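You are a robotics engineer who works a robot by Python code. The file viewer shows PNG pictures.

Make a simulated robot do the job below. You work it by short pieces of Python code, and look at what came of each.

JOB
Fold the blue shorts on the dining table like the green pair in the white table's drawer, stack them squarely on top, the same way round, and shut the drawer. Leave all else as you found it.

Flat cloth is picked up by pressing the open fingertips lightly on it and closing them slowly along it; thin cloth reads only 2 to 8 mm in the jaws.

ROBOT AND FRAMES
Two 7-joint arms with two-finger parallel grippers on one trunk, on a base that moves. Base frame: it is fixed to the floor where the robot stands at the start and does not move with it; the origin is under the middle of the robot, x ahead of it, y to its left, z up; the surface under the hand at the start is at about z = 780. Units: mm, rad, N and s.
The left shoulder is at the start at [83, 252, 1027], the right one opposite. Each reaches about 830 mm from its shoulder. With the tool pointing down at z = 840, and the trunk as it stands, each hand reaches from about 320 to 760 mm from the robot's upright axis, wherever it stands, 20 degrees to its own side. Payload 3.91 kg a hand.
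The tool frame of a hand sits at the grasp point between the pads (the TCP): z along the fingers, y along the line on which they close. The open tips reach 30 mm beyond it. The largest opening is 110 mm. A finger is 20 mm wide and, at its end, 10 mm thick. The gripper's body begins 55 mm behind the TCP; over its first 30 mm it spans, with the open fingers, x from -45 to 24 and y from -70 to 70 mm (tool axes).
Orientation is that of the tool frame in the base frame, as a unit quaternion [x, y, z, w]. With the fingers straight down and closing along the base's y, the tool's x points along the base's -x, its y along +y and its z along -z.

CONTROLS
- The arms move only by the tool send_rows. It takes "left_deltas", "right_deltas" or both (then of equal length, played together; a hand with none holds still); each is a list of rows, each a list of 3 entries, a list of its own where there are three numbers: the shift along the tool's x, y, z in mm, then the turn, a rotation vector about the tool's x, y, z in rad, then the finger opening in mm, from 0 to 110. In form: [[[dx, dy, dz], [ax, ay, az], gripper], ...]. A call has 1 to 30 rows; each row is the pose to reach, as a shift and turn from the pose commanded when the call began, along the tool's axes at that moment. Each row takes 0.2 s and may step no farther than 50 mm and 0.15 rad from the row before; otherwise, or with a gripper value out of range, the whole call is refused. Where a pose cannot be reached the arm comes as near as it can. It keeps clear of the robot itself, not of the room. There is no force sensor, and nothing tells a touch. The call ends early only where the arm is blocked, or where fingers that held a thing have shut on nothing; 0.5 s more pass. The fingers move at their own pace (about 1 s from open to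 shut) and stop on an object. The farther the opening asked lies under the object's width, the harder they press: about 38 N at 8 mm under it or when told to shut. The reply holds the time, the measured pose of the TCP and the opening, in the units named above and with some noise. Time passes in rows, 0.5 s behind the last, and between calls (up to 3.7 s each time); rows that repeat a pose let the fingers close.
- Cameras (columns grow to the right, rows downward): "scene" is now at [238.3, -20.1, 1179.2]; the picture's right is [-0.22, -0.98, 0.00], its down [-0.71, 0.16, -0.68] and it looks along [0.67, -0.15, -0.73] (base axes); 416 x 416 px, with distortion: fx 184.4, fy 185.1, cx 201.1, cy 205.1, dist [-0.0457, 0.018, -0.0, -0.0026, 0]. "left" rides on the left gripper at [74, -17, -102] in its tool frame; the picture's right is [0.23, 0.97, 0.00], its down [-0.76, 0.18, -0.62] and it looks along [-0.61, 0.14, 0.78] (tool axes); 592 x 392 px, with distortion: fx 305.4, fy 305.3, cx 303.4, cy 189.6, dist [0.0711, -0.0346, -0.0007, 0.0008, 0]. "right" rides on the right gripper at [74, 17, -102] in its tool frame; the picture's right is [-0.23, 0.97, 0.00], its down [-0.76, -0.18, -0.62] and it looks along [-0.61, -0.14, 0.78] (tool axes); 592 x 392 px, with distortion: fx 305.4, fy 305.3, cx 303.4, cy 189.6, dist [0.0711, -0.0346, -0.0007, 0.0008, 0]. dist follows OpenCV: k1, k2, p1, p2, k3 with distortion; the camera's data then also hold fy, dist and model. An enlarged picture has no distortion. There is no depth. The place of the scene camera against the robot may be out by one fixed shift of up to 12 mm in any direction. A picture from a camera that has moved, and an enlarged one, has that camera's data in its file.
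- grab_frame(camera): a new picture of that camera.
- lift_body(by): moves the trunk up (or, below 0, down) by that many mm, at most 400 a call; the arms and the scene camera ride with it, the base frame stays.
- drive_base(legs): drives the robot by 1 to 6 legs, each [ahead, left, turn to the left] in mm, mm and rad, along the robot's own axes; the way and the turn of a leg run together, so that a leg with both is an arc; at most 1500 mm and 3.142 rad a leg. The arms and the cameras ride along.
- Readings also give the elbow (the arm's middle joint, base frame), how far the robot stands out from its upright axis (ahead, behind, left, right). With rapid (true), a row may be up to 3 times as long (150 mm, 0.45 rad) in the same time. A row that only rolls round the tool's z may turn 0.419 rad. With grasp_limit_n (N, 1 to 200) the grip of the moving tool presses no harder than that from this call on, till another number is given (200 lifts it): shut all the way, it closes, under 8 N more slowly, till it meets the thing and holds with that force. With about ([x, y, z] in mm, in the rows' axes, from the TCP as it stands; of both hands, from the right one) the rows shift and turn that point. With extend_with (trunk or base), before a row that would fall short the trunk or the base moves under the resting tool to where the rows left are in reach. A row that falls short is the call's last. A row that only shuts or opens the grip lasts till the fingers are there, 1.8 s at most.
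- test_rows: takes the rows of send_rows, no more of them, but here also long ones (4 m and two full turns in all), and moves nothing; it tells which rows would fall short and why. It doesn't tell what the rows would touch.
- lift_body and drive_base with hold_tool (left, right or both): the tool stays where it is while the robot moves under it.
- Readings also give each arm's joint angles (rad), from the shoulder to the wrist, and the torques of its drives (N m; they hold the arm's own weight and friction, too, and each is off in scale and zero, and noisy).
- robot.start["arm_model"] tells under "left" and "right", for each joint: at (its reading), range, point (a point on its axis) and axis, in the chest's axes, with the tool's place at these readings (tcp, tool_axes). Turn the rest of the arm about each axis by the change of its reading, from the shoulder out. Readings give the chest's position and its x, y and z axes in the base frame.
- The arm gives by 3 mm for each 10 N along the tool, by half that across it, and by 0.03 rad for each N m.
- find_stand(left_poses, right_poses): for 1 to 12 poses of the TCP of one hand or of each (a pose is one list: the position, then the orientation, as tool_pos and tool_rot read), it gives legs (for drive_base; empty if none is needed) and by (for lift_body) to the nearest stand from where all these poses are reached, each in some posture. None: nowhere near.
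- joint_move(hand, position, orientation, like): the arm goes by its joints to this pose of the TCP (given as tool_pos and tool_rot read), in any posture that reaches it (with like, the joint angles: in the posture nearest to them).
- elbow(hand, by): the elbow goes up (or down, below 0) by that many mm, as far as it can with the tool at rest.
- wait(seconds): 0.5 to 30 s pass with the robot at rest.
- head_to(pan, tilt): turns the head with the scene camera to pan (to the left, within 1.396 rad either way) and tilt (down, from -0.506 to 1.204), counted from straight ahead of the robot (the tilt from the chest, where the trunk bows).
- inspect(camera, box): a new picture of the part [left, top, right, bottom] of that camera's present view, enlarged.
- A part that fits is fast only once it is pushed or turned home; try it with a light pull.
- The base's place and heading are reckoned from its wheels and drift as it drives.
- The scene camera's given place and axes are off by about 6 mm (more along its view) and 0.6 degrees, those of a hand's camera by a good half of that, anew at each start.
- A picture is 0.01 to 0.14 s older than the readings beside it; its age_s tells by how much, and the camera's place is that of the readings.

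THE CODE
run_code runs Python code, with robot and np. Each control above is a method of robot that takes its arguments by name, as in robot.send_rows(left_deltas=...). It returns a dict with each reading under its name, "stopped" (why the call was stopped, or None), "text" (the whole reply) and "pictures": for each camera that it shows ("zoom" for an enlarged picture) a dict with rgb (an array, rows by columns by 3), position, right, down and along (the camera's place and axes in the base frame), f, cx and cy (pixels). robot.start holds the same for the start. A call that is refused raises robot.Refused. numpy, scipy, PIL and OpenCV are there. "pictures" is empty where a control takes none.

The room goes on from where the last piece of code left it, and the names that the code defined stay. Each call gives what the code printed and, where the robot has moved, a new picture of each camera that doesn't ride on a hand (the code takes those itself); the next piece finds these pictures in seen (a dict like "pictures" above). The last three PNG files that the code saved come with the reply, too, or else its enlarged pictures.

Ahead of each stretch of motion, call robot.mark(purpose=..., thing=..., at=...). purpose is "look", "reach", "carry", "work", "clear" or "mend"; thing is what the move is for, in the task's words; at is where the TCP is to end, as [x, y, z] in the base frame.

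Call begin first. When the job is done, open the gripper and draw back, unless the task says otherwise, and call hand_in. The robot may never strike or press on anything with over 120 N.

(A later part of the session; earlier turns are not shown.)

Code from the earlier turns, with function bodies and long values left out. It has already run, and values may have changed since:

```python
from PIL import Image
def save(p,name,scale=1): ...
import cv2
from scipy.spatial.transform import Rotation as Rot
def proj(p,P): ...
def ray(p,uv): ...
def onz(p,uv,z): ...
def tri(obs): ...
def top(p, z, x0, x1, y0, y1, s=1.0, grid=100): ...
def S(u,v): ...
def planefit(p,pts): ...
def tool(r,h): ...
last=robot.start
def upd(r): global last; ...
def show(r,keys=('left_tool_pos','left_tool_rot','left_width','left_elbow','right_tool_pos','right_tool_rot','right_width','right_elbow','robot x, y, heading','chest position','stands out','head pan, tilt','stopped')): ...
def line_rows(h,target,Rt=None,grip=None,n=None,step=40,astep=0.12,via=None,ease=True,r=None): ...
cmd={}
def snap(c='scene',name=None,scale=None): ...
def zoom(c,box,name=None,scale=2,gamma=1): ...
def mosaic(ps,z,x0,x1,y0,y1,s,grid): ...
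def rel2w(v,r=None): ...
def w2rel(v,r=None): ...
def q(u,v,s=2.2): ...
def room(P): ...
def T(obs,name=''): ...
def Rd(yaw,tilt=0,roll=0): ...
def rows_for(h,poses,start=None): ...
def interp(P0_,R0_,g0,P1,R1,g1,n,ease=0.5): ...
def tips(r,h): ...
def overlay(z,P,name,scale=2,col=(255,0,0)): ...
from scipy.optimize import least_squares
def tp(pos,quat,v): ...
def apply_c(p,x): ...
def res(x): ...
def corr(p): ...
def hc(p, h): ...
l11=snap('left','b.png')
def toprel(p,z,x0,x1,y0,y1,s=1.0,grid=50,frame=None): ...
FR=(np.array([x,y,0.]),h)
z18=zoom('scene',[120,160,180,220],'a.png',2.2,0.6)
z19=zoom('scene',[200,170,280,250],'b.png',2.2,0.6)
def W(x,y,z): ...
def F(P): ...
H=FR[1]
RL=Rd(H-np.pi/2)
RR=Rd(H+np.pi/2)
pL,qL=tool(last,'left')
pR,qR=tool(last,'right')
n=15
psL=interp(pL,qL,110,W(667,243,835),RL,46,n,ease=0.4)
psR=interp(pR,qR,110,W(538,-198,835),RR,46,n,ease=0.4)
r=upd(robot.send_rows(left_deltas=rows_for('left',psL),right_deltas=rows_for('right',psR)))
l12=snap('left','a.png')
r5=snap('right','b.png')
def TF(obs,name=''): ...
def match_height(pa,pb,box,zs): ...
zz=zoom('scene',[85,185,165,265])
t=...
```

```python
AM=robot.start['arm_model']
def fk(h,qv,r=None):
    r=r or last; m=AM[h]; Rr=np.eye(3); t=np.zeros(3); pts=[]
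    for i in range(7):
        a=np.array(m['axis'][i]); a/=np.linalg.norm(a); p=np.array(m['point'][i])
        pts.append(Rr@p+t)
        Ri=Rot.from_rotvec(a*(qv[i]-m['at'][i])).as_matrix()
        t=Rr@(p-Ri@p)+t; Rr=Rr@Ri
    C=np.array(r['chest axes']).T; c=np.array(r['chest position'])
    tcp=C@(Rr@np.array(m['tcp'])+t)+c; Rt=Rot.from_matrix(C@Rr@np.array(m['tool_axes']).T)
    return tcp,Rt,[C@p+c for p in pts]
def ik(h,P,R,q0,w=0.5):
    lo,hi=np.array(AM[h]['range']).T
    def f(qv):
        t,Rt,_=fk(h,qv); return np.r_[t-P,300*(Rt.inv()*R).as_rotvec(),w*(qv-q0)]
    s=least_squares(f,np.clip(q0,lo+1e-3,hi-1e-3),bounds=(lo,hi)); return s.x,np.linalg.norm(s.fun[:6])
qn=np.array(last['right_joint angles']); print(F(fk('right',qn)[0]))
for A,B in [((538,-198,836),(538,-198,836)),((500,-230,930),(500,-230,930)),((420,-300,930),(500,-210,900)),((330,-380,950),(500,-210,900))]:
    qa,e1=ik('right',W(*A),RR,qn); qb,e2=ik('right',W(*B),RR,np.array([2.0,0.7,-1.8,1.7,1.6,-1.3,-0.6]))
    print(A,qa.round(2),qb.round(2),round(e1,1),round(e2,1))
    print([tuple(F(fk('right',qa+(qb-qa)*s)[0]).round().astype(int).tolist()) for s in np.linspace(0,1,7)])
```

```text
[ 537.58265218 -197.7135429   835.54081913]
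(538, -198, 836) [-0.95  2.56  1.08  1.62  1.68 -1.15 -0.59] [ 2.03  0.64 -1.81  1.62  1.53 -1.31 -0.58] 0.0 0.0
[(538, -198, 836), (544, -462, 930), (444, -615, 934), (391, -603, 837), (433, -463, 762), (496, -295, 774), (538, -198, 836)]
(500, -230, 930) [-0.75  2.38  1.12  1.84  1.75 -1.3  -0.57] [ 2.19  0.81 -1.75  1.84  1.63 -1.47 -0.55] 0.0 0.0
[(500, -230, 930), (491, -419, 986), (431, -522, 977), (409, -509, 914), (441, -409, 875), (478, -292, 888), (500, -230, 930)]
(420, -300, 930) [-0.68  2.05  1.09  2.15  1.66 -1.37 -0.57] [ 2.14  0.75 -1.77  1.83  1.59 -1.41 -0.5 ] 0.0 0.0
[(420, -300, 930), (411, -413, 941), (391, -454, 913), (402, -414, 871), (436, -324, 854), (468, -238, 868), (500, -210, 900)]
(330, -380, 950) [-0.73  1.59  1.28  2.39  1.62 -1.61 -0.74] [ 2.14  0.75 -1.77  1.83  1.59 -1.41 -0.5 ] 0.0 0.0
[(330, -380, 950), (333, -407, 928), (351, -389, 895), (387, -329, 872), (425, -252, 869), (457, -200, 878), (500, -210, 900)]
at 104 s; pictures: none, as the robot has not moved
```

```python
A=(420,-300,945);B=(530,-200,870)
qa,e1=ik('right',W(*A),RR,qn); qb,e2=ik('right',W(*B),RR,np.array([2.1,0.72,-1.75,1.7,1.6,-1.35,-0.55]))
print(qb.round(2))
for s in np.linspace(0,1,9):
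    t_,R_,pts=fk('right',qa+(qb-qa)*s); print(F(t_+R_.apply([0,0,30])).round(),F(t_+R_.apply([74,17,-102])).round(),F(pts[3]).round())
robot.mark(purpose='mend',thing='right arm posture, at a joint stop before the fold',at=list(W(*B)))
pR,qR=tool(last,'right')
r=upd(robot.send_rows(right_deltas=rows_for('right',interp(pR,qR,46,W(*A),RR,46,6,ease=0.5)))); show(r,('right_tool_pos','right_joint angles','stopped'))
try:
    r=upd(robot.joint_move(hand='right',position=list(map(float,W(*B))),orientation=list(map(float,RR.as_quat())),like=list(map(float,qb)))); show(r); print(r['right_joint angles'],r['t'])
except robot.Refused as e: print('refused',e)
```

```text
[ 2.08  0.67 -1.79  1.68  1.56 -1.37 -0.56]
[ 420. -300.  915.] [ 403. -374. 1047.] [ 231. -539. 1183.]
[ 420. -395.  921.] [ 379. -458. 1054.] [ 166. -567. 1189.]
[ 404. -451.  904.] [ 349. -513. 1031.] [ 114. -584. 1159.]
[ 397. -456.  865.] [ 335. -528.  984.] [  94. -588. 1106.]
[ 411. -413.  826.] [ 350. -502.  933.] [ 111. -578. 1051.]
[ 439. -339.  803.] [ 389. -444.  902.] [ 162. -556. 1015.]
[ 468. -261.  802.] [ 436. -373.  900.] [ 231. -524. 1012.]
[ 495. -208.  814.] [ 478. -310.  925.] [ 298. -484. 1050.]
[ 530. -200.  840.] [ 513. -274.  972.] [ 345. -439. 1122.]
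right_tool_pos: [1261.3, 1111.2, 944.1]; right_joint angles: [-0.611, 2.056, 1.051, 2.155, 1.695, -1.374, -0.569]; stopped: None
left_tool_pos: [955.7, 598.7, 835.4]; left_tool_rot: [-0.667, 0.745, 0.001, 0.002]; left_width: 45.6; left_elbow: [1227.0, 462.0, 1082.1]; right_tool_pos: [1140.3, 1024.2, 869.9]; right_tool_rot: [0.746, 0.666, 0.0, 0.001]; right_width: 46.1; right_elbow: [1351.2, 1241.1, 1121.0]; robot x, y, heading: [1645.5, 766.7, 3.031]; chest position: [1597.2, 775.0, 1132.1]; stands out: [720.0, 300.0, 420.0, 510.0]; head pan, tilt: [0.0, 0.901]; stopped: None
[2.077, 0.668, -1.782, 1.679, 1.564, -1.37, -0.56] 112.0
at 112 s; pictures: scene
```

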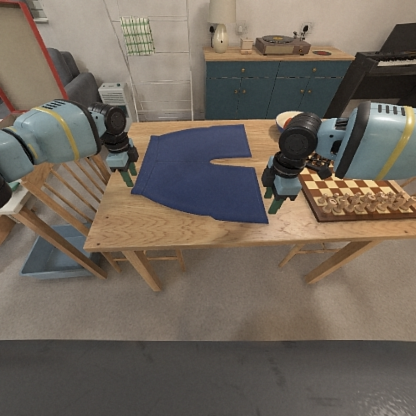

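```python
def both(psL,psR,**kw):
    a={}
    if psL: a['left_deltas']=rows_for('left',psL)
    if psR: a['right_deltas']=rows_for('right',psR)
    r=upd(robot.send_rows(**a,**kw))
    if psL: cmd['left']=(np.array(psL[-1][0]),psL[-1][1])
    if psR: cmd['right']=(np.array(psR[-1][0]),psR[-1][1])
    rep(r); return r
def rep(r=None):
    r=r or last
    for h in('left','right'):
        p,R=tool(r,h); s=f"{h} {F(p).round(1)} w {r[h+'_width']}"
        if h in cmd: s+=f" err {(F(p)-F(cmd[h][0])).round(1)} rot {Rot.from_euler('z',-FR[1]).apply((R*cmd[h][1].inv()).as_rotvec()).round(3)}"
        print(s,'tq',r[h+'_joint torques'])
    print('t',r['t'],'stopped',r['stopped'],'chest',F(r['chest position']).round())
cmd={}
robot.mark(purpose='reach',thing='the near waist corner and near hem corner of the blue shorts',at=list(W(534,-196,775)))
pL,qL=tool(last,'left'); pR,qR=tool(last,'right')
r=both(interp(pL,qL,46,W(665,242,797),RL,46,4,ease=0.7),interp(pR,qR,46,W(534,-196,797),RR,46,4,ease=0.7))
l13=snap('left','a.png'); r6=snap('right','b.png')
```

```text
left [665.1 242.2 796.7] w 45.6 err [ 0.1  0.2 -0.3] rot [ 0.004  0.002 -0.003] tq [23.55, 1.01, 5.03, -0.43, 0.01, 0.08, 0.21]
right [ 534.1 -196.   797.2] w 46.1 err [0.1 0.  0.2] rot [ 0.001  0.001 -0.003] tq [18.58, 0.15, 7.68, 0.87, -0.14, 0.16, 0.14]
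t 113.3 stopped None chest [  49.   -3. 1133.]
at 113 s; pictures: scene, a.png, b.png
```

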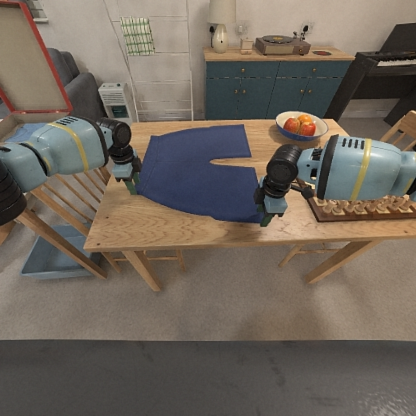

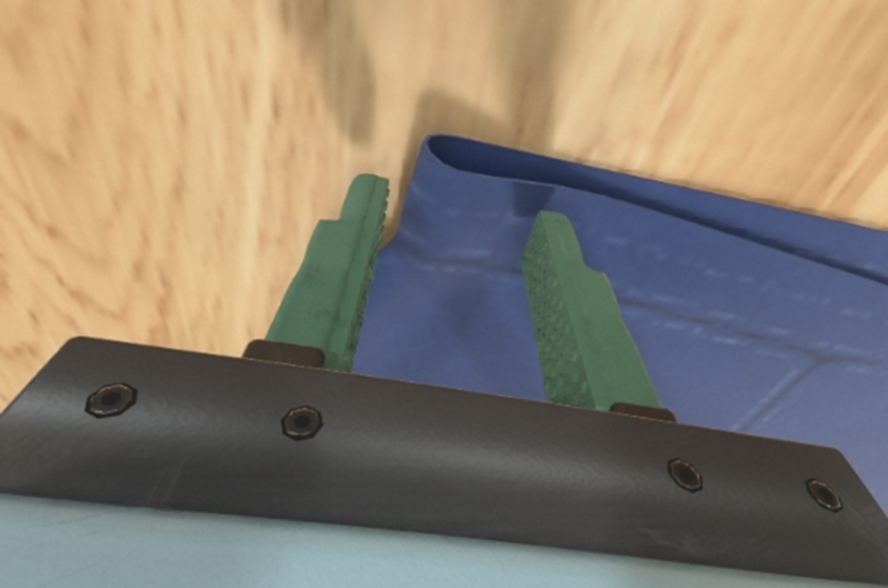

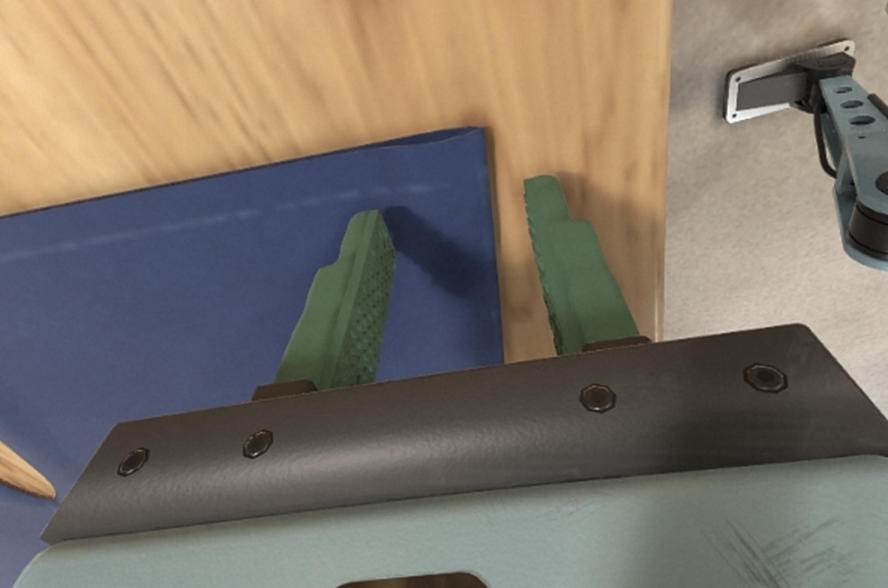

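```python
TF([(hc(l13,'left'),q(427,138,1.5)),(hc(l12,'left'),q(429,100,1.5))],'waist corner')
TF([(hc(l13,'left'),q(815,358,1.5)),(hc(l12,'left'),q(771,303,1.5))],'seam T')
TF([(hc(r6,'right'),q(484,127,1.5)),(hc(r5,'right'),q(498,114,1.5))],'hem corner')
def ncc_h(pa,pb,box,zs):
    out=[]
    for z in zs:
        A=toprel(pa,z,*box,1.5,0).astype(np.float32).mean(2); B=toprel(pb,z,*box,1.5,0).astype(np.float32).mean(2)
        f=lambda I: cv2.GaussianBlur(I,(0,0),1.)-cv2.GaussianBlur(I,(0,0),6)
        A,B=f(A),f(B); out.append((z,round(float((A*B).sum()/np.sqrt((A*A).sum()*(B*B).sum())),2)))
    return out
print(ncc_h(hc(l13,'left'),hc(l12,'left'),(520,590,190,290),range(728,760,2)))
print(ncc_h(hc(r6,'right'),hc(r5,'right'),(620,700,-300,-235),range(728,760,2)))
for z in (748,753,758):
    print(z,F(onz(hc(l13,'left'),q(427,138,1.5),z)).round(),F(onz(hc(l13,'left'),q(391,243,1.5),z)).round(),F(onz(hc(r6,'right'),q(484,127,1.5),z)).round(),F(onz(hc(r6,'right'),q(491,220,1.5),z)).round())
```

```text
waist corner [650.4 265.8 762.3] [0.2 0.2]
seam T [852.  193.5 741.4] [1.1 1.1]
hem corner [ 517.9 -189.1  681. ] [3.5 3.5]
[(728, -0.19), (730, -0.19), (732, -0.19), (734, -0.18), (736, -0.18), (738, -0.17), (740, -0.14), (742, -0.12), (744, -0.11), (746, -0.11), (748, -0.1), (750, -0.09), (752, -0.09), (754, -0.08), (756, -0.09), (758, -0.09)]
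[(728, -0.03), (730, -0.03), (732, -0.02), (734, -0.02), (736, -0.02), (738, -0.02), (740, -0.02), (742, -0.02), (744, -0.02), (746, -0.02), (748, -0.01), (750, -0.02), (752, -0.02), (754, -0.01), (756, -0.01), (758, -0.02)]
748 [651. 260. 748.] [644. 217. 748.] [ 519. -216.  748.] [ 523. -182.  748.]
753 [650. 262. 753.] [645. 220. 753.] [ 518. -218.  753.] [ 522. -185.  753.]
758 [650. 264. 758.] [645. 224. 758.] [ 518. -220.  758.] [ 522. -187.  758.]
at 113 s; pictures: none, as the robot has not moved
```

```python
def mv(h,xyz,R=None,g=None,n=3,ease=0.6,g0=None):
    p0,q0=cmd[h] if h in cmd else tool(last,h)
    g=g if g is not None else grip[h]; gs=grip[h] if g0 is None else g0
    grip[h]=g
    return interp(p0,q0,gs,W(*xyz),R if R is not None else q0,g,n,ease)
grip={'left':46,'right':46}
r=both(mv('left',(663,242,776)),mv('right',(534,-196,776)))
l14=snap('left','a.png'); r7=snap('right','b.png')
```

```text
left [663.  242.1 778.3] w 45.9 err [0.  0.1 2.3] rot [ 0.003 -0.003 -0.003] tq [19.81, 0.91, 4.03, 0.14, 0.12, -0.14, 0.22]
right [ 533.8 -196.1  781. ] w 45.8 err [-0.2 -0.1  5. ] rot [ 0.    -0.006  0.   ] tq [13.58, -1.16, 5.1, -0.58, -0.07, 0.29, 0.08]
t 114.2 stopped None chest [  47.   -3. 1133.]
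at 114 s; pictures: scene, a.png, b.png
```

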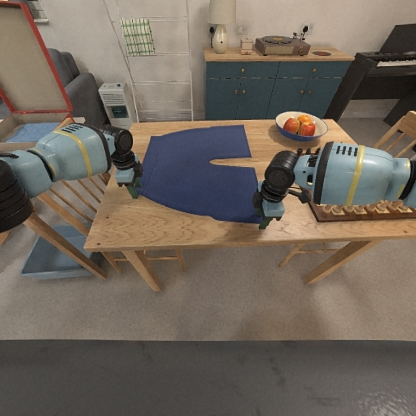

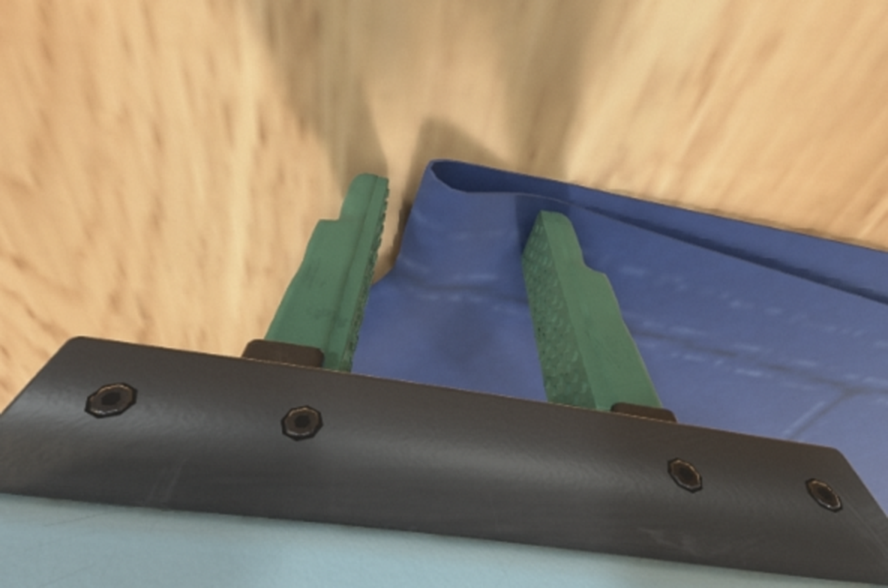

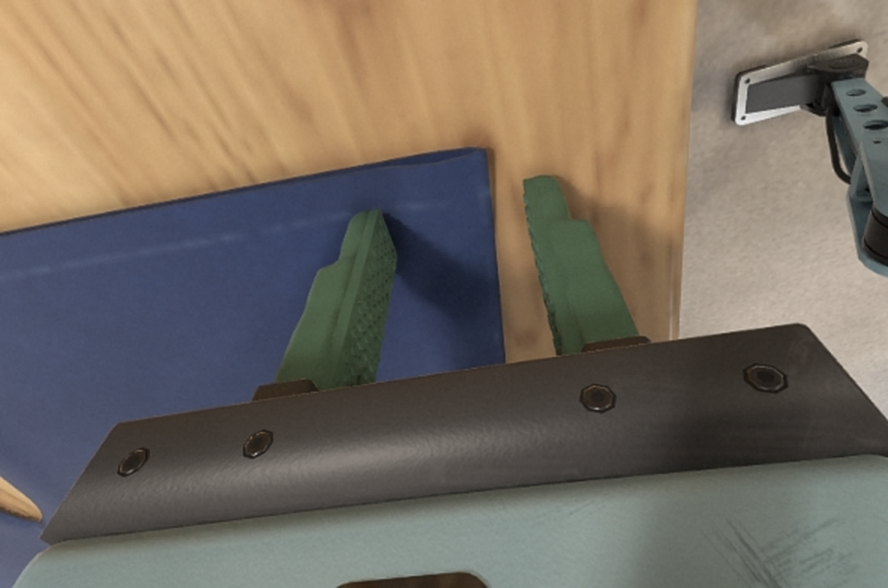

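```python
robot.mark(purpose='work',thing='pinch the near side seam of the blue shorts',at=list(W(534,-196,779)))
gs=[41,36,31,26,21,16,11,5,0,0,0]
r=both([(W(663,242,776),RL,g) for g in gs],[(W(534,-196,778.5),RR,g) for g in gs]); grip={'left':0,'right':0}
l15=snap('left','a.png'); r8=snap('right','b.png')
```

```text
left [663.  241.4 778.3] w 8.8 err [ 0.  -0.6  2.3] rot [ 0.005 -0.007  0.   ] tq [20.27, 1.28, 3.43, -0.63, -0.13, -0.03, 0.18]
right [ 534.1 -195.3  782.1] w 6.4 err [0.1 0.7 3.6] rot [-0.003 -0.003  0.006] tq [16.09, 0.56, 5.76, 0.01, -0.29, -0.08, 0.09]
t 122.6 stopped None chest [  48.   -3. 1133.]
at 123 s; pictures: scene, a.png, b.png
```

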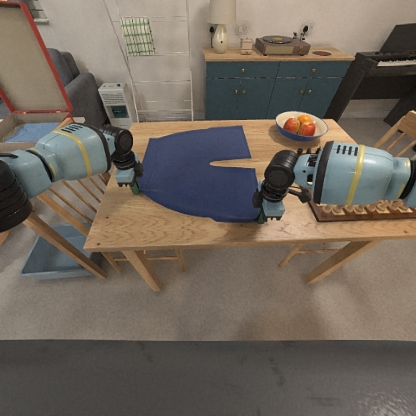

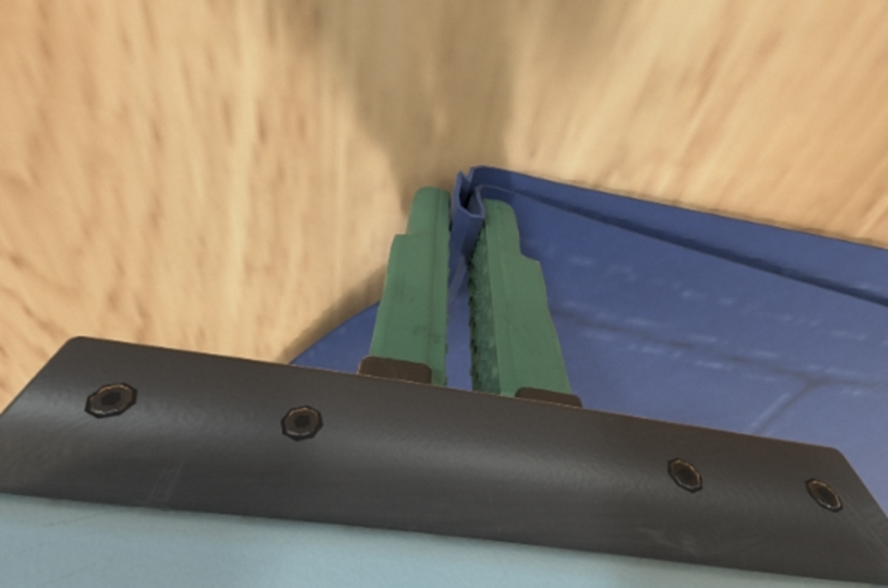

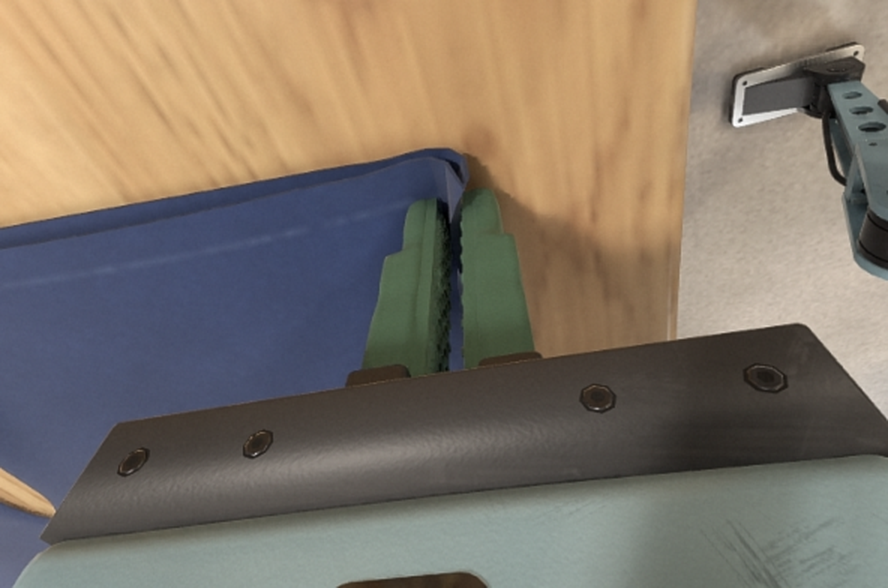

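```python
def path(h,fn,n,R=None,g=None):
    p0,q0=cmd[h] if h in cmd else tool(last,h); g=grip[h] if g is None else g
    out=[]
    for i in range(1,n+1):
        s=i/n; P,Q=fn(s); out.append((W(*P),Q if Q is not None else q0,g))
    return out
sm=lambda s:3*s*s-2*s**3
def dragfn(x0,y0,z0):
    return lambda s:((x0-230*(0.3*s+0.7*sm(s)),y0,z0+(815-z0)*min(1,sm(min(1,s*2.2))+0)),None)
psL=path('left',dragfn(663,242,778),13); psR=path('right',dragfn(534,-196,781),13)
t=robot.test_rows(left_deltas=rows_for('left',psL),right_deltas=rows_for('right',psR)); print(t['text'])
robot.mark(purpose='work',thing='draw the blue shorts nearer for the fold',at=list(W(304,-196,815)))
if 'every row' in t['text']:
    r=both(psL,psR); print(r['left_joint angles'],r['right_joint angles'])
    s17=snap('scene','a.png'); l16=snap('left'); r9=snap('right')
    Image.fromarray(np.vstack([l16['rgb'],r9['rgb']])).save('b.png')
    Image.fromarray(toprel(corr(s17),752,250,1100,-450,450,1.1)).save('c.png')
```

```text
every row is in reach
left [433.3 241.8 814.4] w 8.7 err [ 0.3 -0.2 -0.6] rot [ 0.002 -0.004  0.003] tq [14.71, 1.66, 6.82, 0.55, -0.05, -0.23, 0.16]
right [ 303.9 -196.9  814.5] w 2.4 err [-0.1 -0.9 -0.5] rot [ 0.002 -0.004  0.003] tq [11.63, -0.29, 5.47, 1.91, 0.26, -0.32, 0.1]
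t 125.6 stopped None chest [  49.   -3. 1133.]
[1.909, 0.939, -1.772, 2.047, 1.335, -1.328, -0.419] [1.943, 0.883, -1.946, 2.461, 1.15, -1.342, 0.065]
at 126 s; pictures: scene, a.png, b.png, c.png
```

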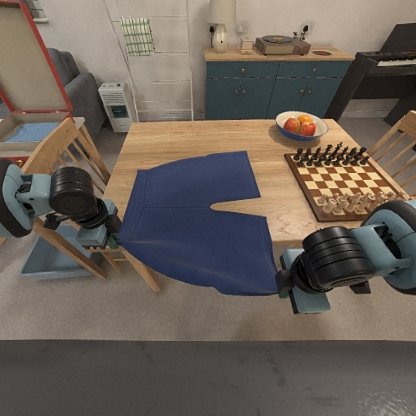

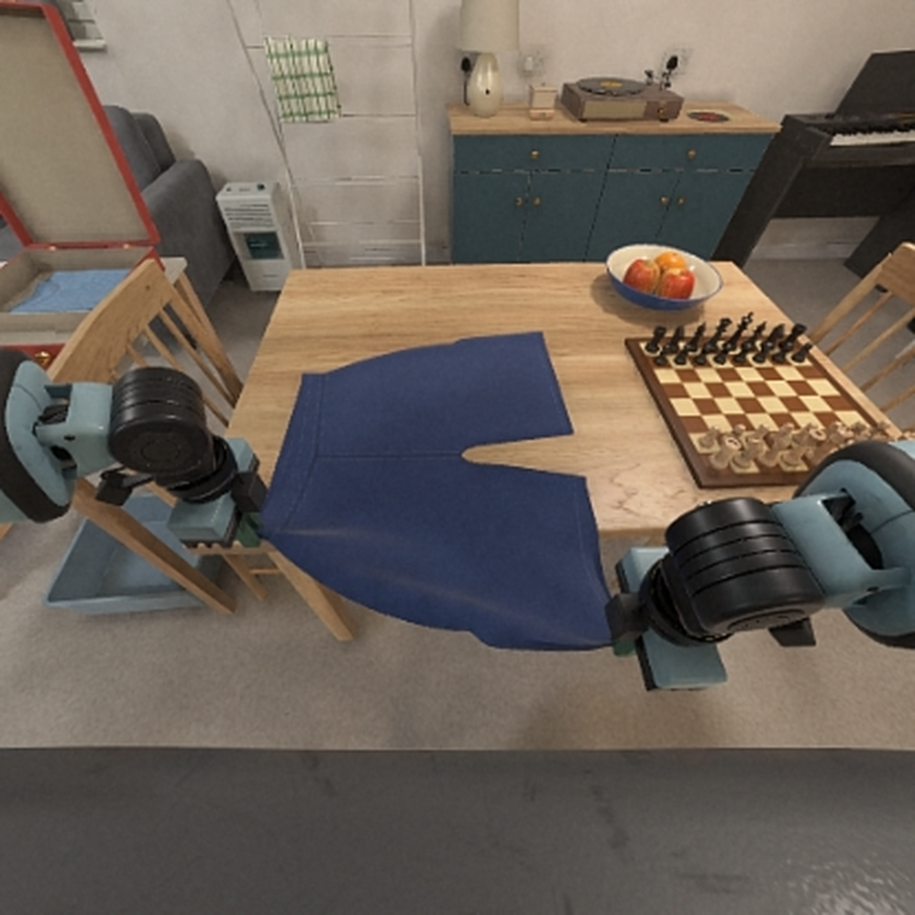

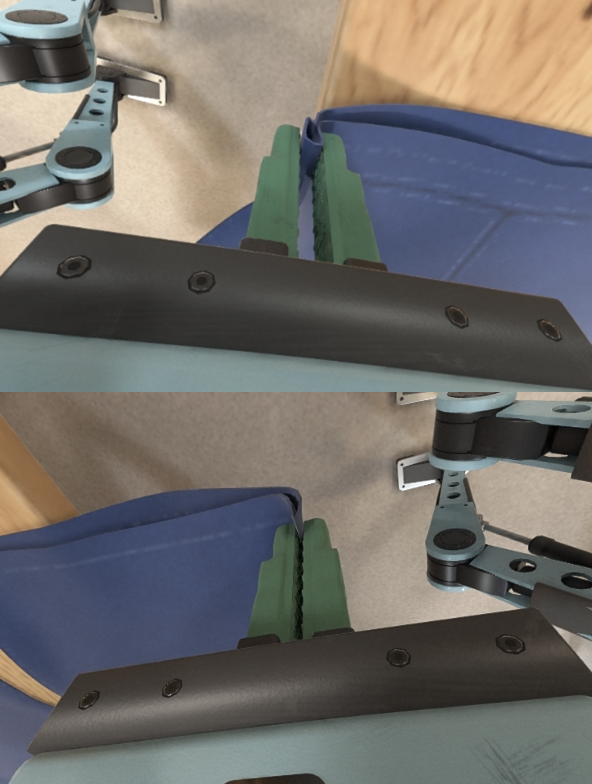

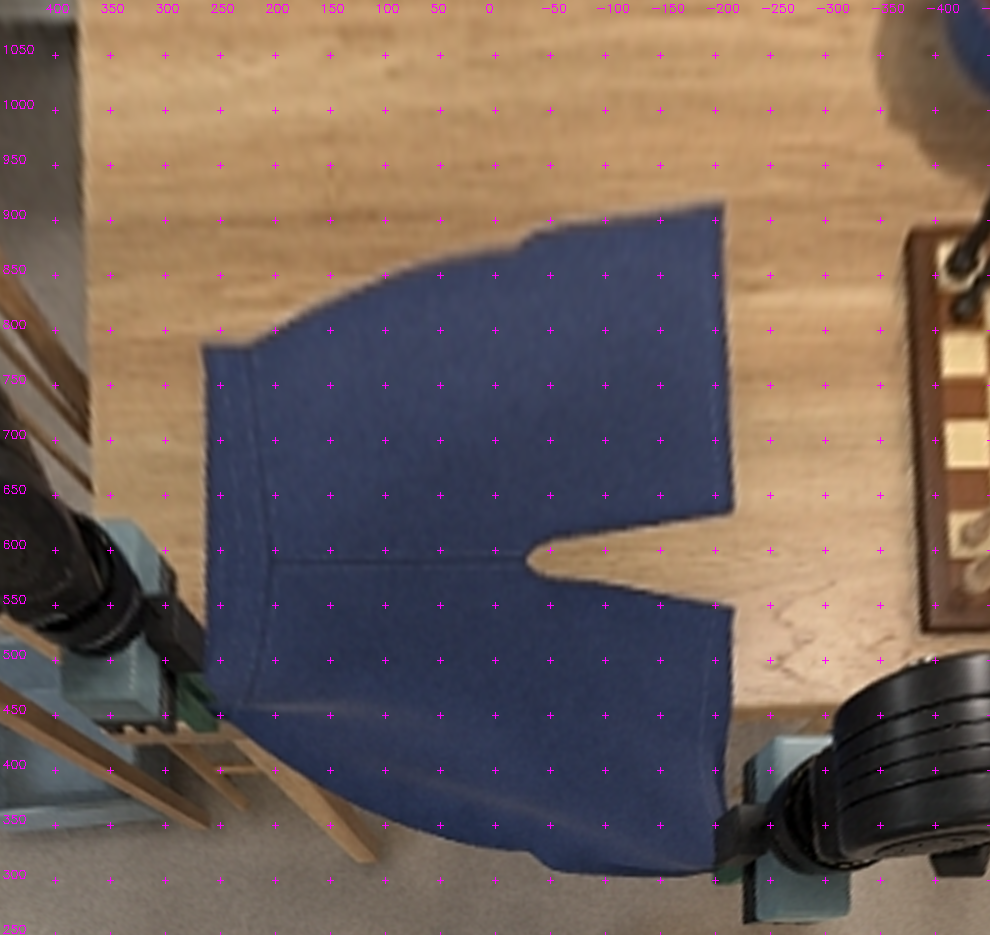

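```python
z21=zoom('right',[230,80,380,180],'a.png',1.6,0.6)
z22=zoom('scene',[255,265,305,315],'b.png',2.2,0.6)
z23=zoom('left',[240,90,390,190],'c.png',1.6,0.6)
```

```text
at 126 s; pictures: a.png, b.png, c.png
```

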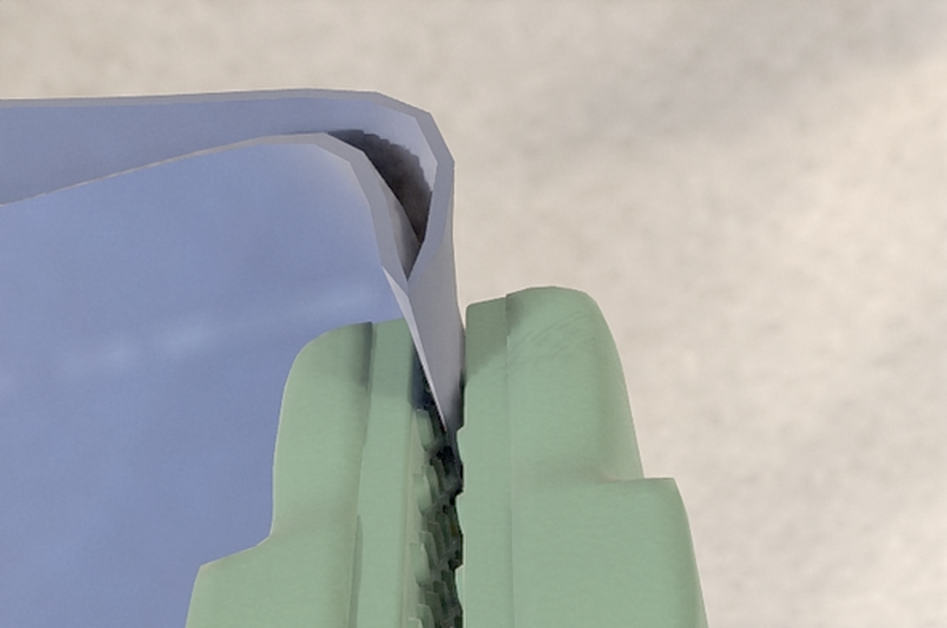

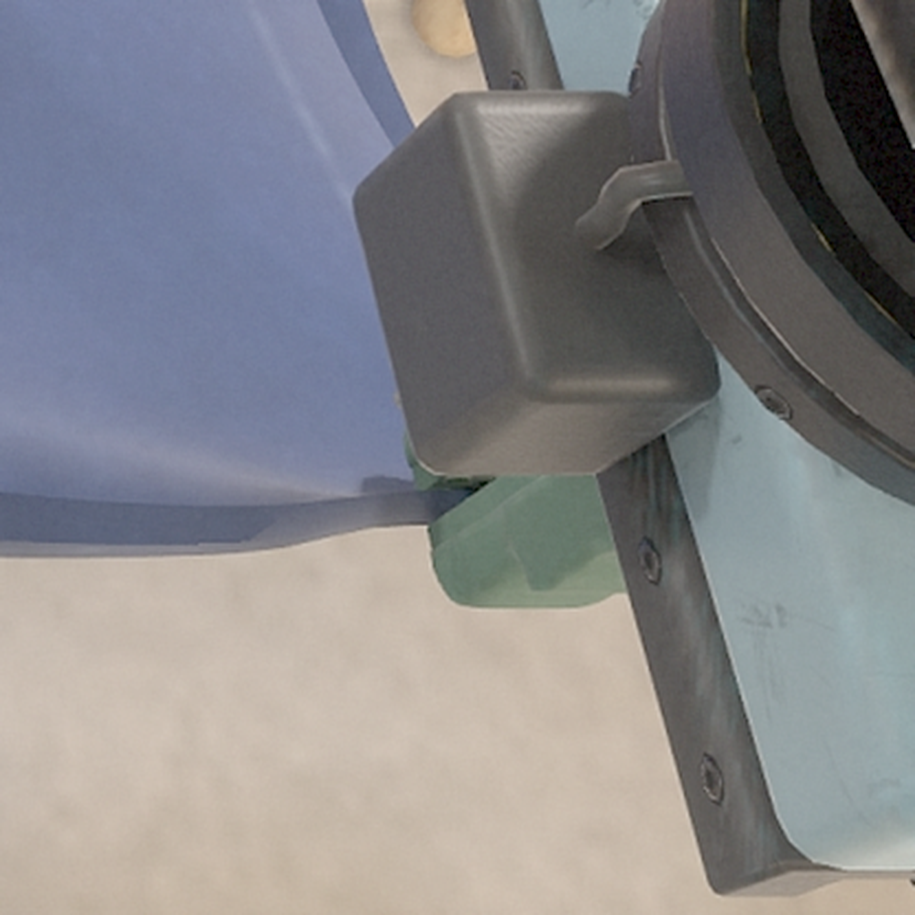

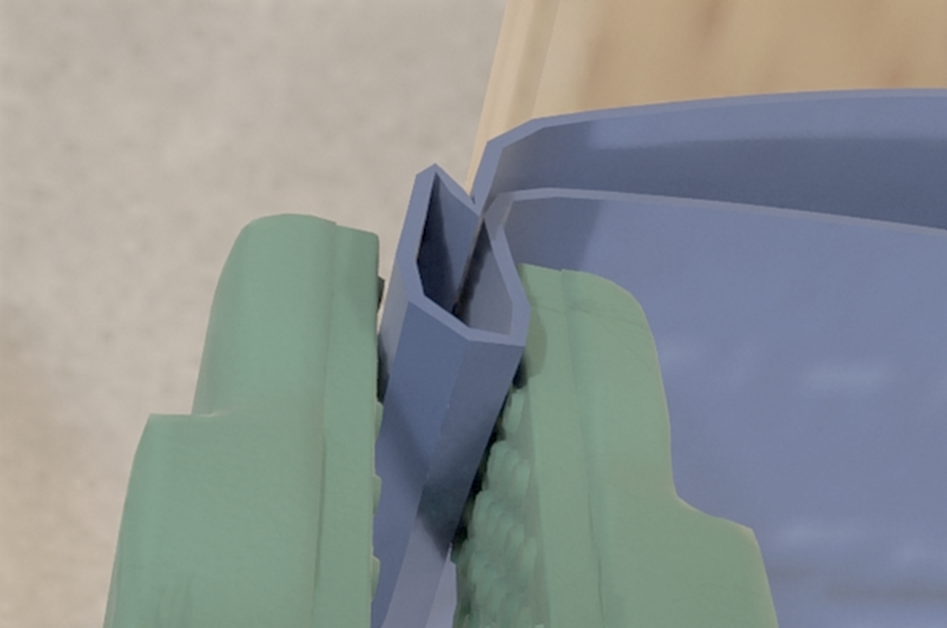

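```python
for z in (0,30,60): print(z,F(onz(hc(r6,'right'),q(725,120,1.5),z)).round(),F(onz(hc(l16,'left'),(165,105),z)).round(),F(onz(hc(l16,'left'),(160,20),z)).round())
print('leg',F(onz(corr(s17),q(345,640),0)).round())
def lean(R,a): # a>0: fingers point away from the robot
    return Rot.from_rotvec(Rot.from_euler('z',FR[1]).apply([0,-a,0]))*R
XC0=590
def arcfn(x0,z0,y0,x1,z1,y1,R,a1):
    def f(s):
        s=0.4*s+0.6*sm(s); th=s*np.pi/2
        return ((x0+(x1-x0)*(1-np.cos(th))*0.6+(x1-x0)*s*0.4,y0+(y1-y0)*s,z0+(z1-z0)*(np.sin(th)*0.6+0.4*s)),lean(R,a1*s))
    return f
psL=path('left',arcfn(433,815,242,495,900,241,RL,0.0),12); psR=path('right',arcfn(304,815,-196,490,1015,-186,RR,0.0),12)
for a,b in zip(psL,psR):
    a=F(a[0]);b=F(b[0]); print(a.round(),b.round(),round(np.hypot(a[0]-XC0,a[2]-782)),round(np.hypot(b[0]-XC0,b[2]-782)),round(np.linalg.norm(a-b)))
t=robot.test_rows(left_deltas=rows_for('left',psL),right_deltas=rows_for('right',psR)); print(t['text'])
```

```text
0 [ 83. 150.   0.] [  88. -156.    0.] [88. 79.  0.]
30 [ 98. 136.  30.] [  99. -141.   30.] [99. 87. 30.]
60 [112. 122.  60.] [ 109. -125.   60.] [109.  95.  60.]
leg [490. 290.   0.]
[434. 242. 820.] [ 308. -196.  827.] 160 286 455
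[436. 242. 828.] [ 314. -195.  845.] 160 283 454
[440. 242. 837.] [ 324. -194.  866.] 160 280 452
[444. 242. 847.] [ 337. -193.  891.] 160 276 450
[450. 242. 858.] [ 354. -192.  916.] 160 272 448
[456. 242. 868.] [ 374. -191.  940.] 159 268 446
[464. 241. 877.] [ 396. -190.  962.] 158 264 445
[472. 241. 885.] [ 420. -189.  980.] 157 261 444
[479. 241. 891.] [ 442. -188.  994.] 156 258 443
[486. 241. 895.] [ 462. -187. 1004.] 154 256 442
[491. 241. 898.] [ 479. -186. 1011.] 153 255 442
[495. 241. 900.] [ 490. -186. 1015.] 151 254 442
every row is in reach
at 126 s; pictures: scene
```

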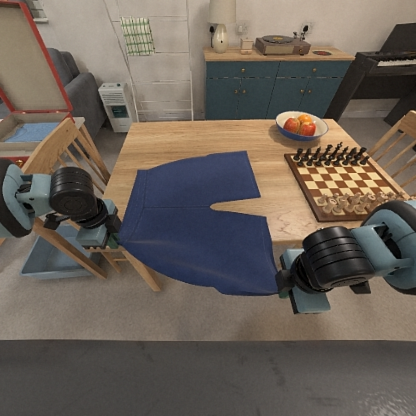

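```python
psL=path('left',arcfn(433,815,242,495,900,243,RL,0.0),11); psR=path('right',arcfn(304,815,-196,490,1018,-192,RR,0.0),11)
robot.mark(purpose='work',thing='fold the near leg of the blue shorts over the far leg',at=list(W(895,-186,790)))
r=both(psL,psR)
def hands(name='b.png'):
    a=snap('left'); b=snap('right'); Image.fromarray(np.vstack([a['rgb'],b['rgb']])).resize((740,980),Image.LANCZOS).save(name); return a,b
s18=snap('scene','a.png'); l17,r10=hands()
```

```text
left [494.9 242.2 899.8] w 8.7 err [-0.1 -0.8 -0.2] rot [ 0.003 -0.003  0.003] tq [16.32, 0.8, 7.36, -0.14, -0.1, 0.05, 0.25]
right [ 489.8 -191.9 1018. ] w 2.4 err [-0.2  0.1 -0. ] rot [ 0.    -0.003  0.003] tq [16.91, -0.64, 7.97, -1.2, -0.12, 0.05, 0.14]
t 128.6 stopped None chest [  49.   -3. 1132.]
at 130 s; pictures: scene, a.png, b.png
```

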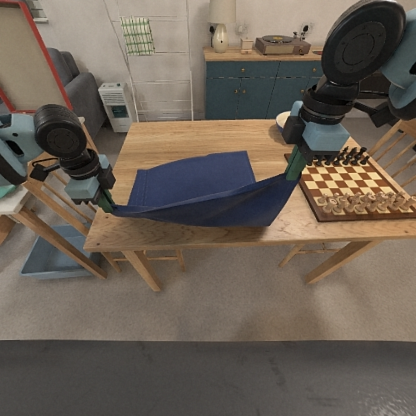

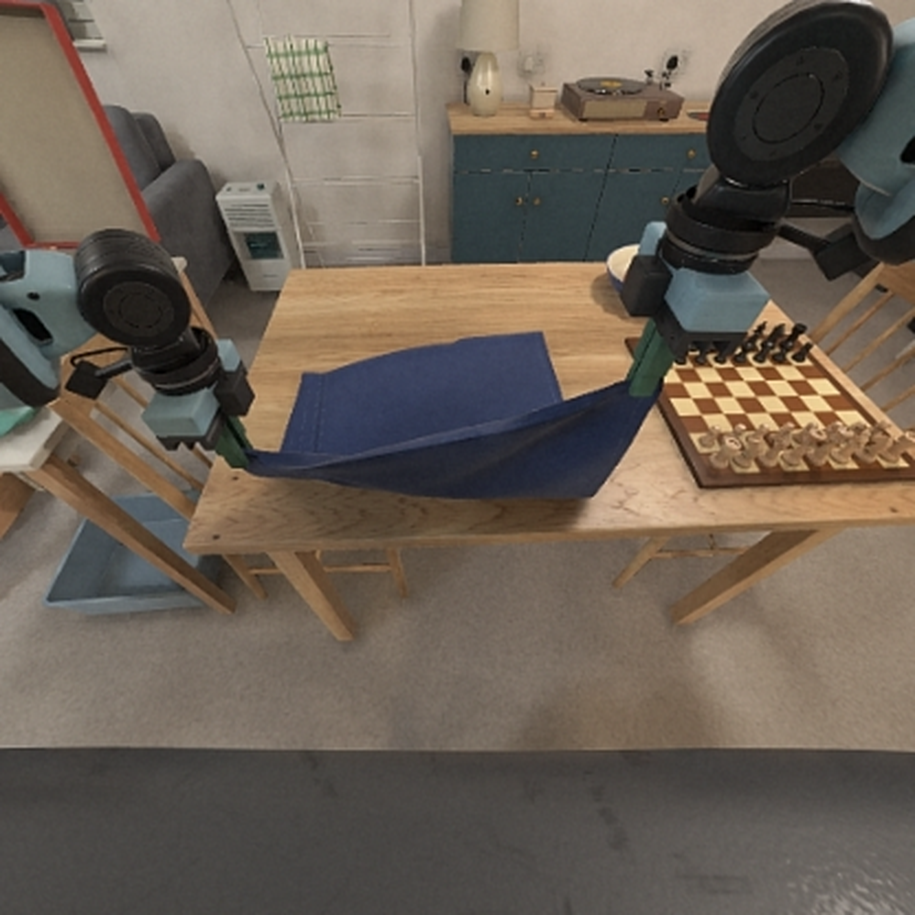

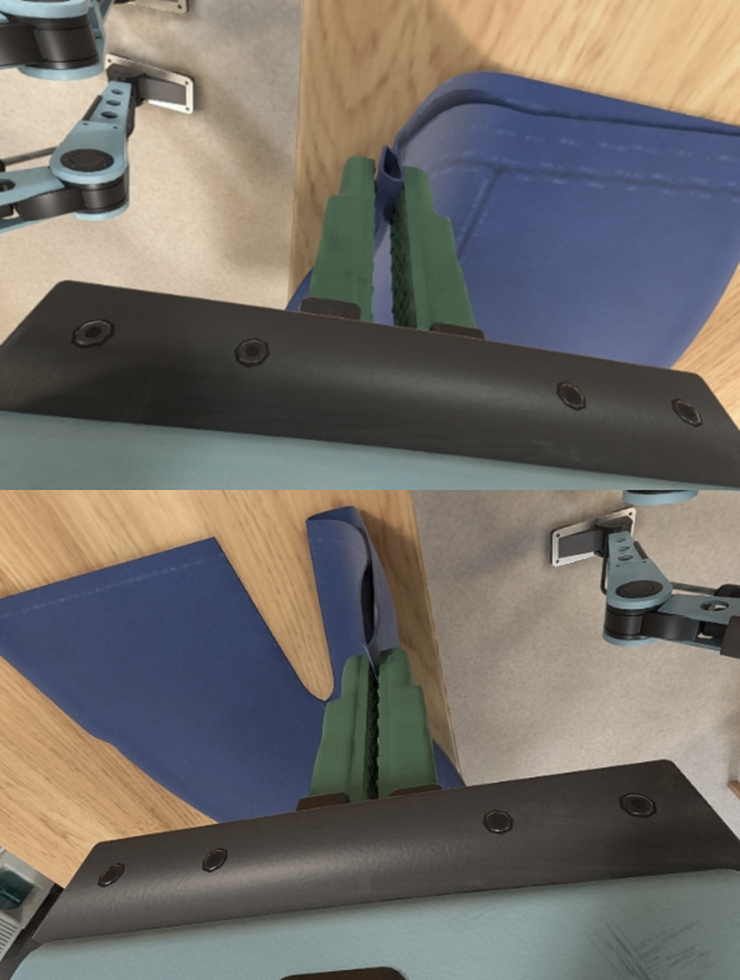

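```python
r=upd(robot.drive_base(legs=[[195,0,0]])); cmd={}; rep(); print(r['robot x, y, heading'])
s19=snap('scene','a.png'); l18,r11=hands()
Image.fromarray(toprel(corr(s19),752,400,1100,-450,450,1.1)).save('c.png')
```

```text
left [691.6 244.1 899.1] w 8.7 tq [16.84, 0.3, 7.74, -0.6, 0.0, -0.01, 0.15]
right [ 688.  -190.2 1017.6] w 2.4 tq [17.13, -1.24, 8.12, -2.03, 0.11, -0.17, 0.0]
t 131.5 stopped None chest [ 247.   -3. 1132.]
[1450.2, 794.0, 3.033]
at 133 s; pictures: scene, a.png, b.png, c.png
```

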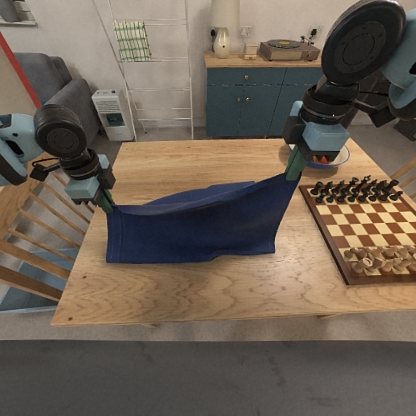

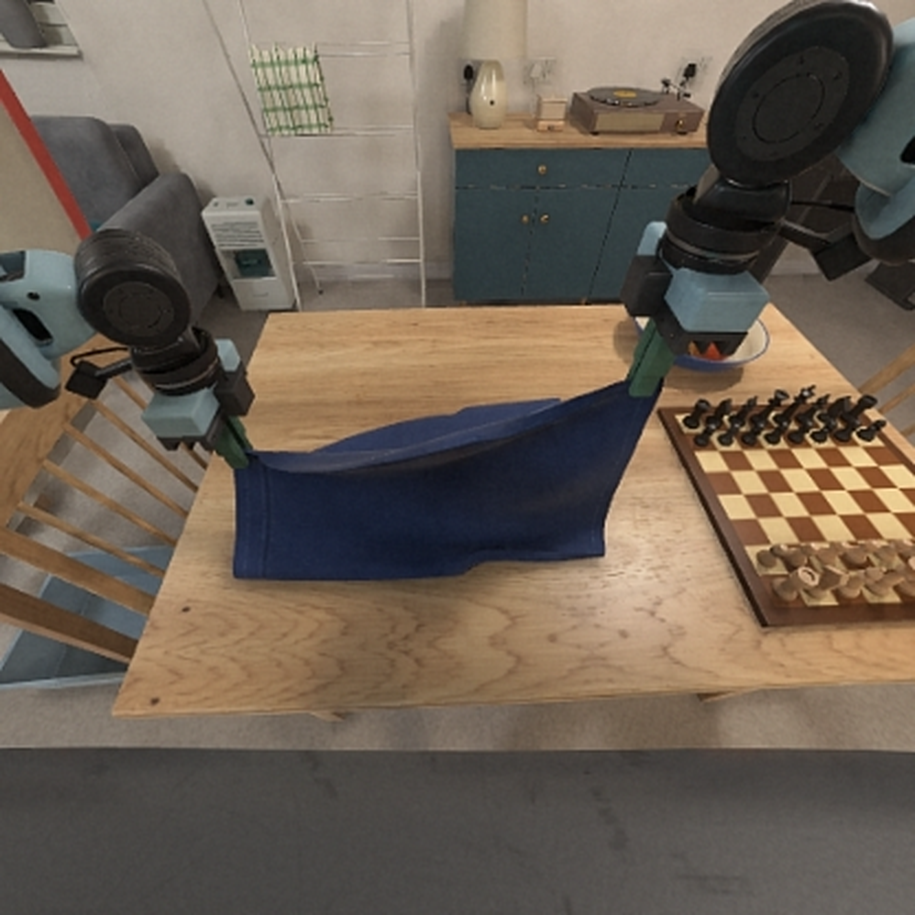

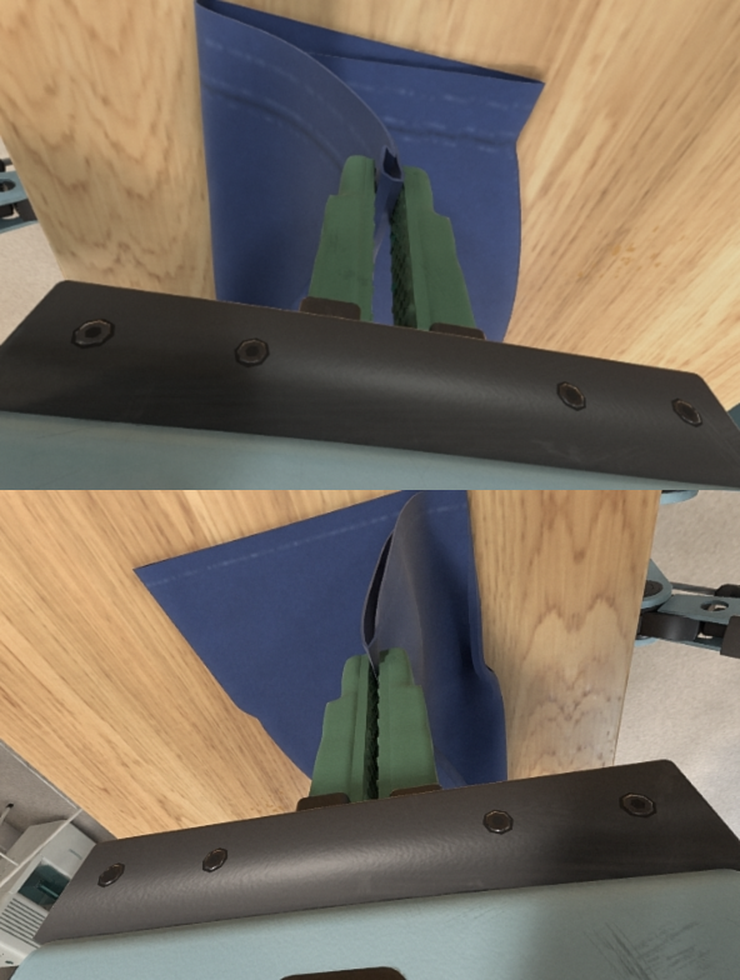

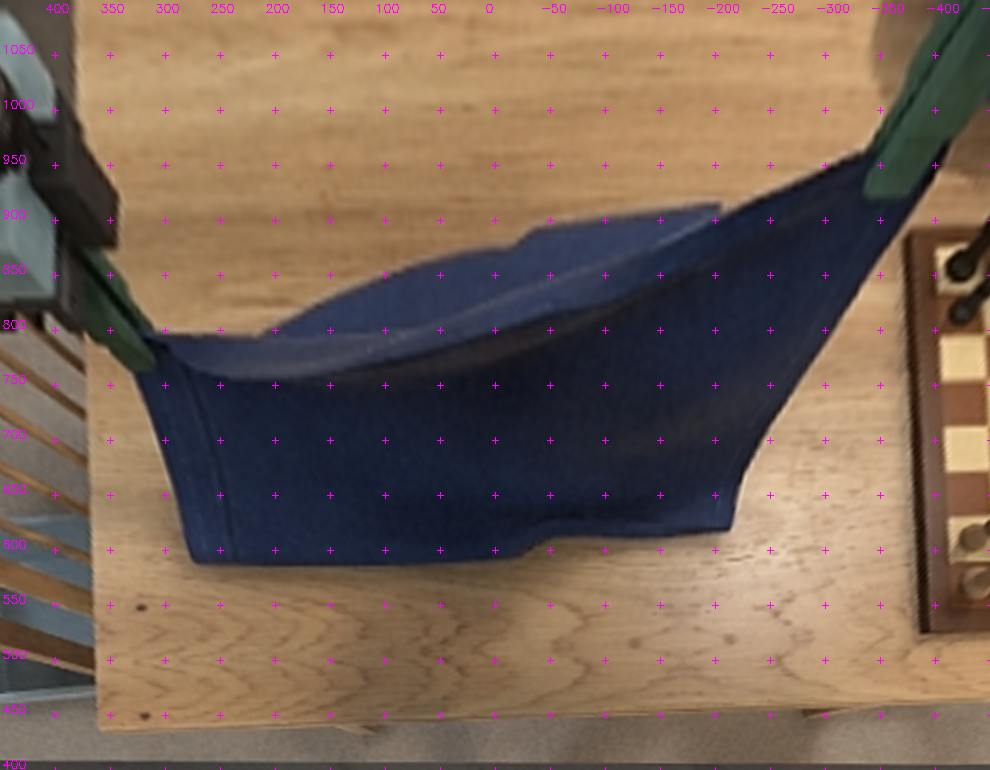

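```python
for z in (750,756): print(z,F(onz(hc(l18,'left'),q(544,82,1.25),z)).round(),F(onz(hc(r11,'right'),q(135,80,1.25),z)).round())
TF([(corr(s19),q(559,399)),(hc(r11,'right'),q(135,80,1.25))],'far hem')
TF([(corr(s17),q(302,375)),(hc(l18,'left'),q(544,82,1.25))],'far waist')
def downfn(h,x1,y1,z1,R,a1):
    p0,q0=tool(last,h); x0,y0,z0=F(p0)
    def f(s):
        s=0.4*s+0.6*sm(s); th=s*np.pi/2
        return ((x0+(x1-x0)*(np.sin(th)*0.5+0.5*s),y0+(y1-y0)*s,z0+(z1-z0)*((1-np.cos(th))*0.5+0.5*s)),lean(R,a1*s))
    return f
for aR in (0.0,0.1,0.2):
    tipR=np.array([892,-186,772.]); TR=tipR-30*np.array([np.sin(aR),0,-np.cos(aR)])
    psR=path('right',downfn('right',*TR,RR,aR),12)
    print(aR,robot.test_rows(right_deltas=rows_for('right',psR))['text'])
for aL in (-0.4,-0.55):
    tipL=np.array([750,244,772.]); TL=tipL-30*np.array([np.sin(aL),0,-np.cos(aL)])
    psL=path('left',downfn('left',*TL,RL,aL),12)
    print(aL,robot.test_rows(left_deltas=rows_for('left',psL))['text'])
```

```text
750 [790. 271. 750.] [ 913. -206.  750.]
756 [787. 272. 756.] [ 909. -207.  756.]
far hem [ 915.4 -205.5  748. ] [1.1 1.1]
far waist [792.6 270.2 743.1] [0.8 0.8]
0.0 every row is in reach
0.1 every row is in reach
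0.2 every row is in reach
-0.4 every row is in reach
-0.55 every row is in reach
at 133 s; pictures: scene
```

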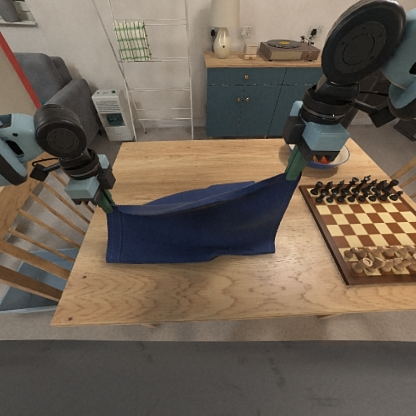

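```python
aR=0.0; aL=-0.5
tipR=np.array([893,-185,770.]); TR=tipR-30*np.array([np.sin(aR),0,-np.cos(aR)])
tipL=np.array([753,247,770.]); TL=tipL-30*np.array([np.sin(aL),0,-np.cos(aL)])
psR=path('right',downfn('right',*TR,RR,aR),13); psL=path('left',downfn('left',*TL,RL,aL),13)
r=both(psL,psR)
s20=snap('scene','a.png'); l19,r12=hands()
Image.fromarray(toprel(corr(s20),760,450,1050,-350,400,1.3)).save('c.png')
```

```text
left [767.  246.7 797. ] w 8.5 err [-0.4 -0.3  0.7] rot [ 0.001 -0.005 -0.002] tq [21.83, 0.71, 4.74, -0.56, 0.34, -0.43, 0.19]
right [ 891.2 -185.5  803.1] w 2.4 err [-1.8 -0.5  3.1] rot [-0.001 -0.004  0.   ] tq [23.34, -0.5, 1.25, -0.24, -0.01, -0.01, 0.18]
t 135.9 stopped None chest [ 246.   -3. 1132.]
at 137 s; pictures: scene, a.png, b.png, c.png
```

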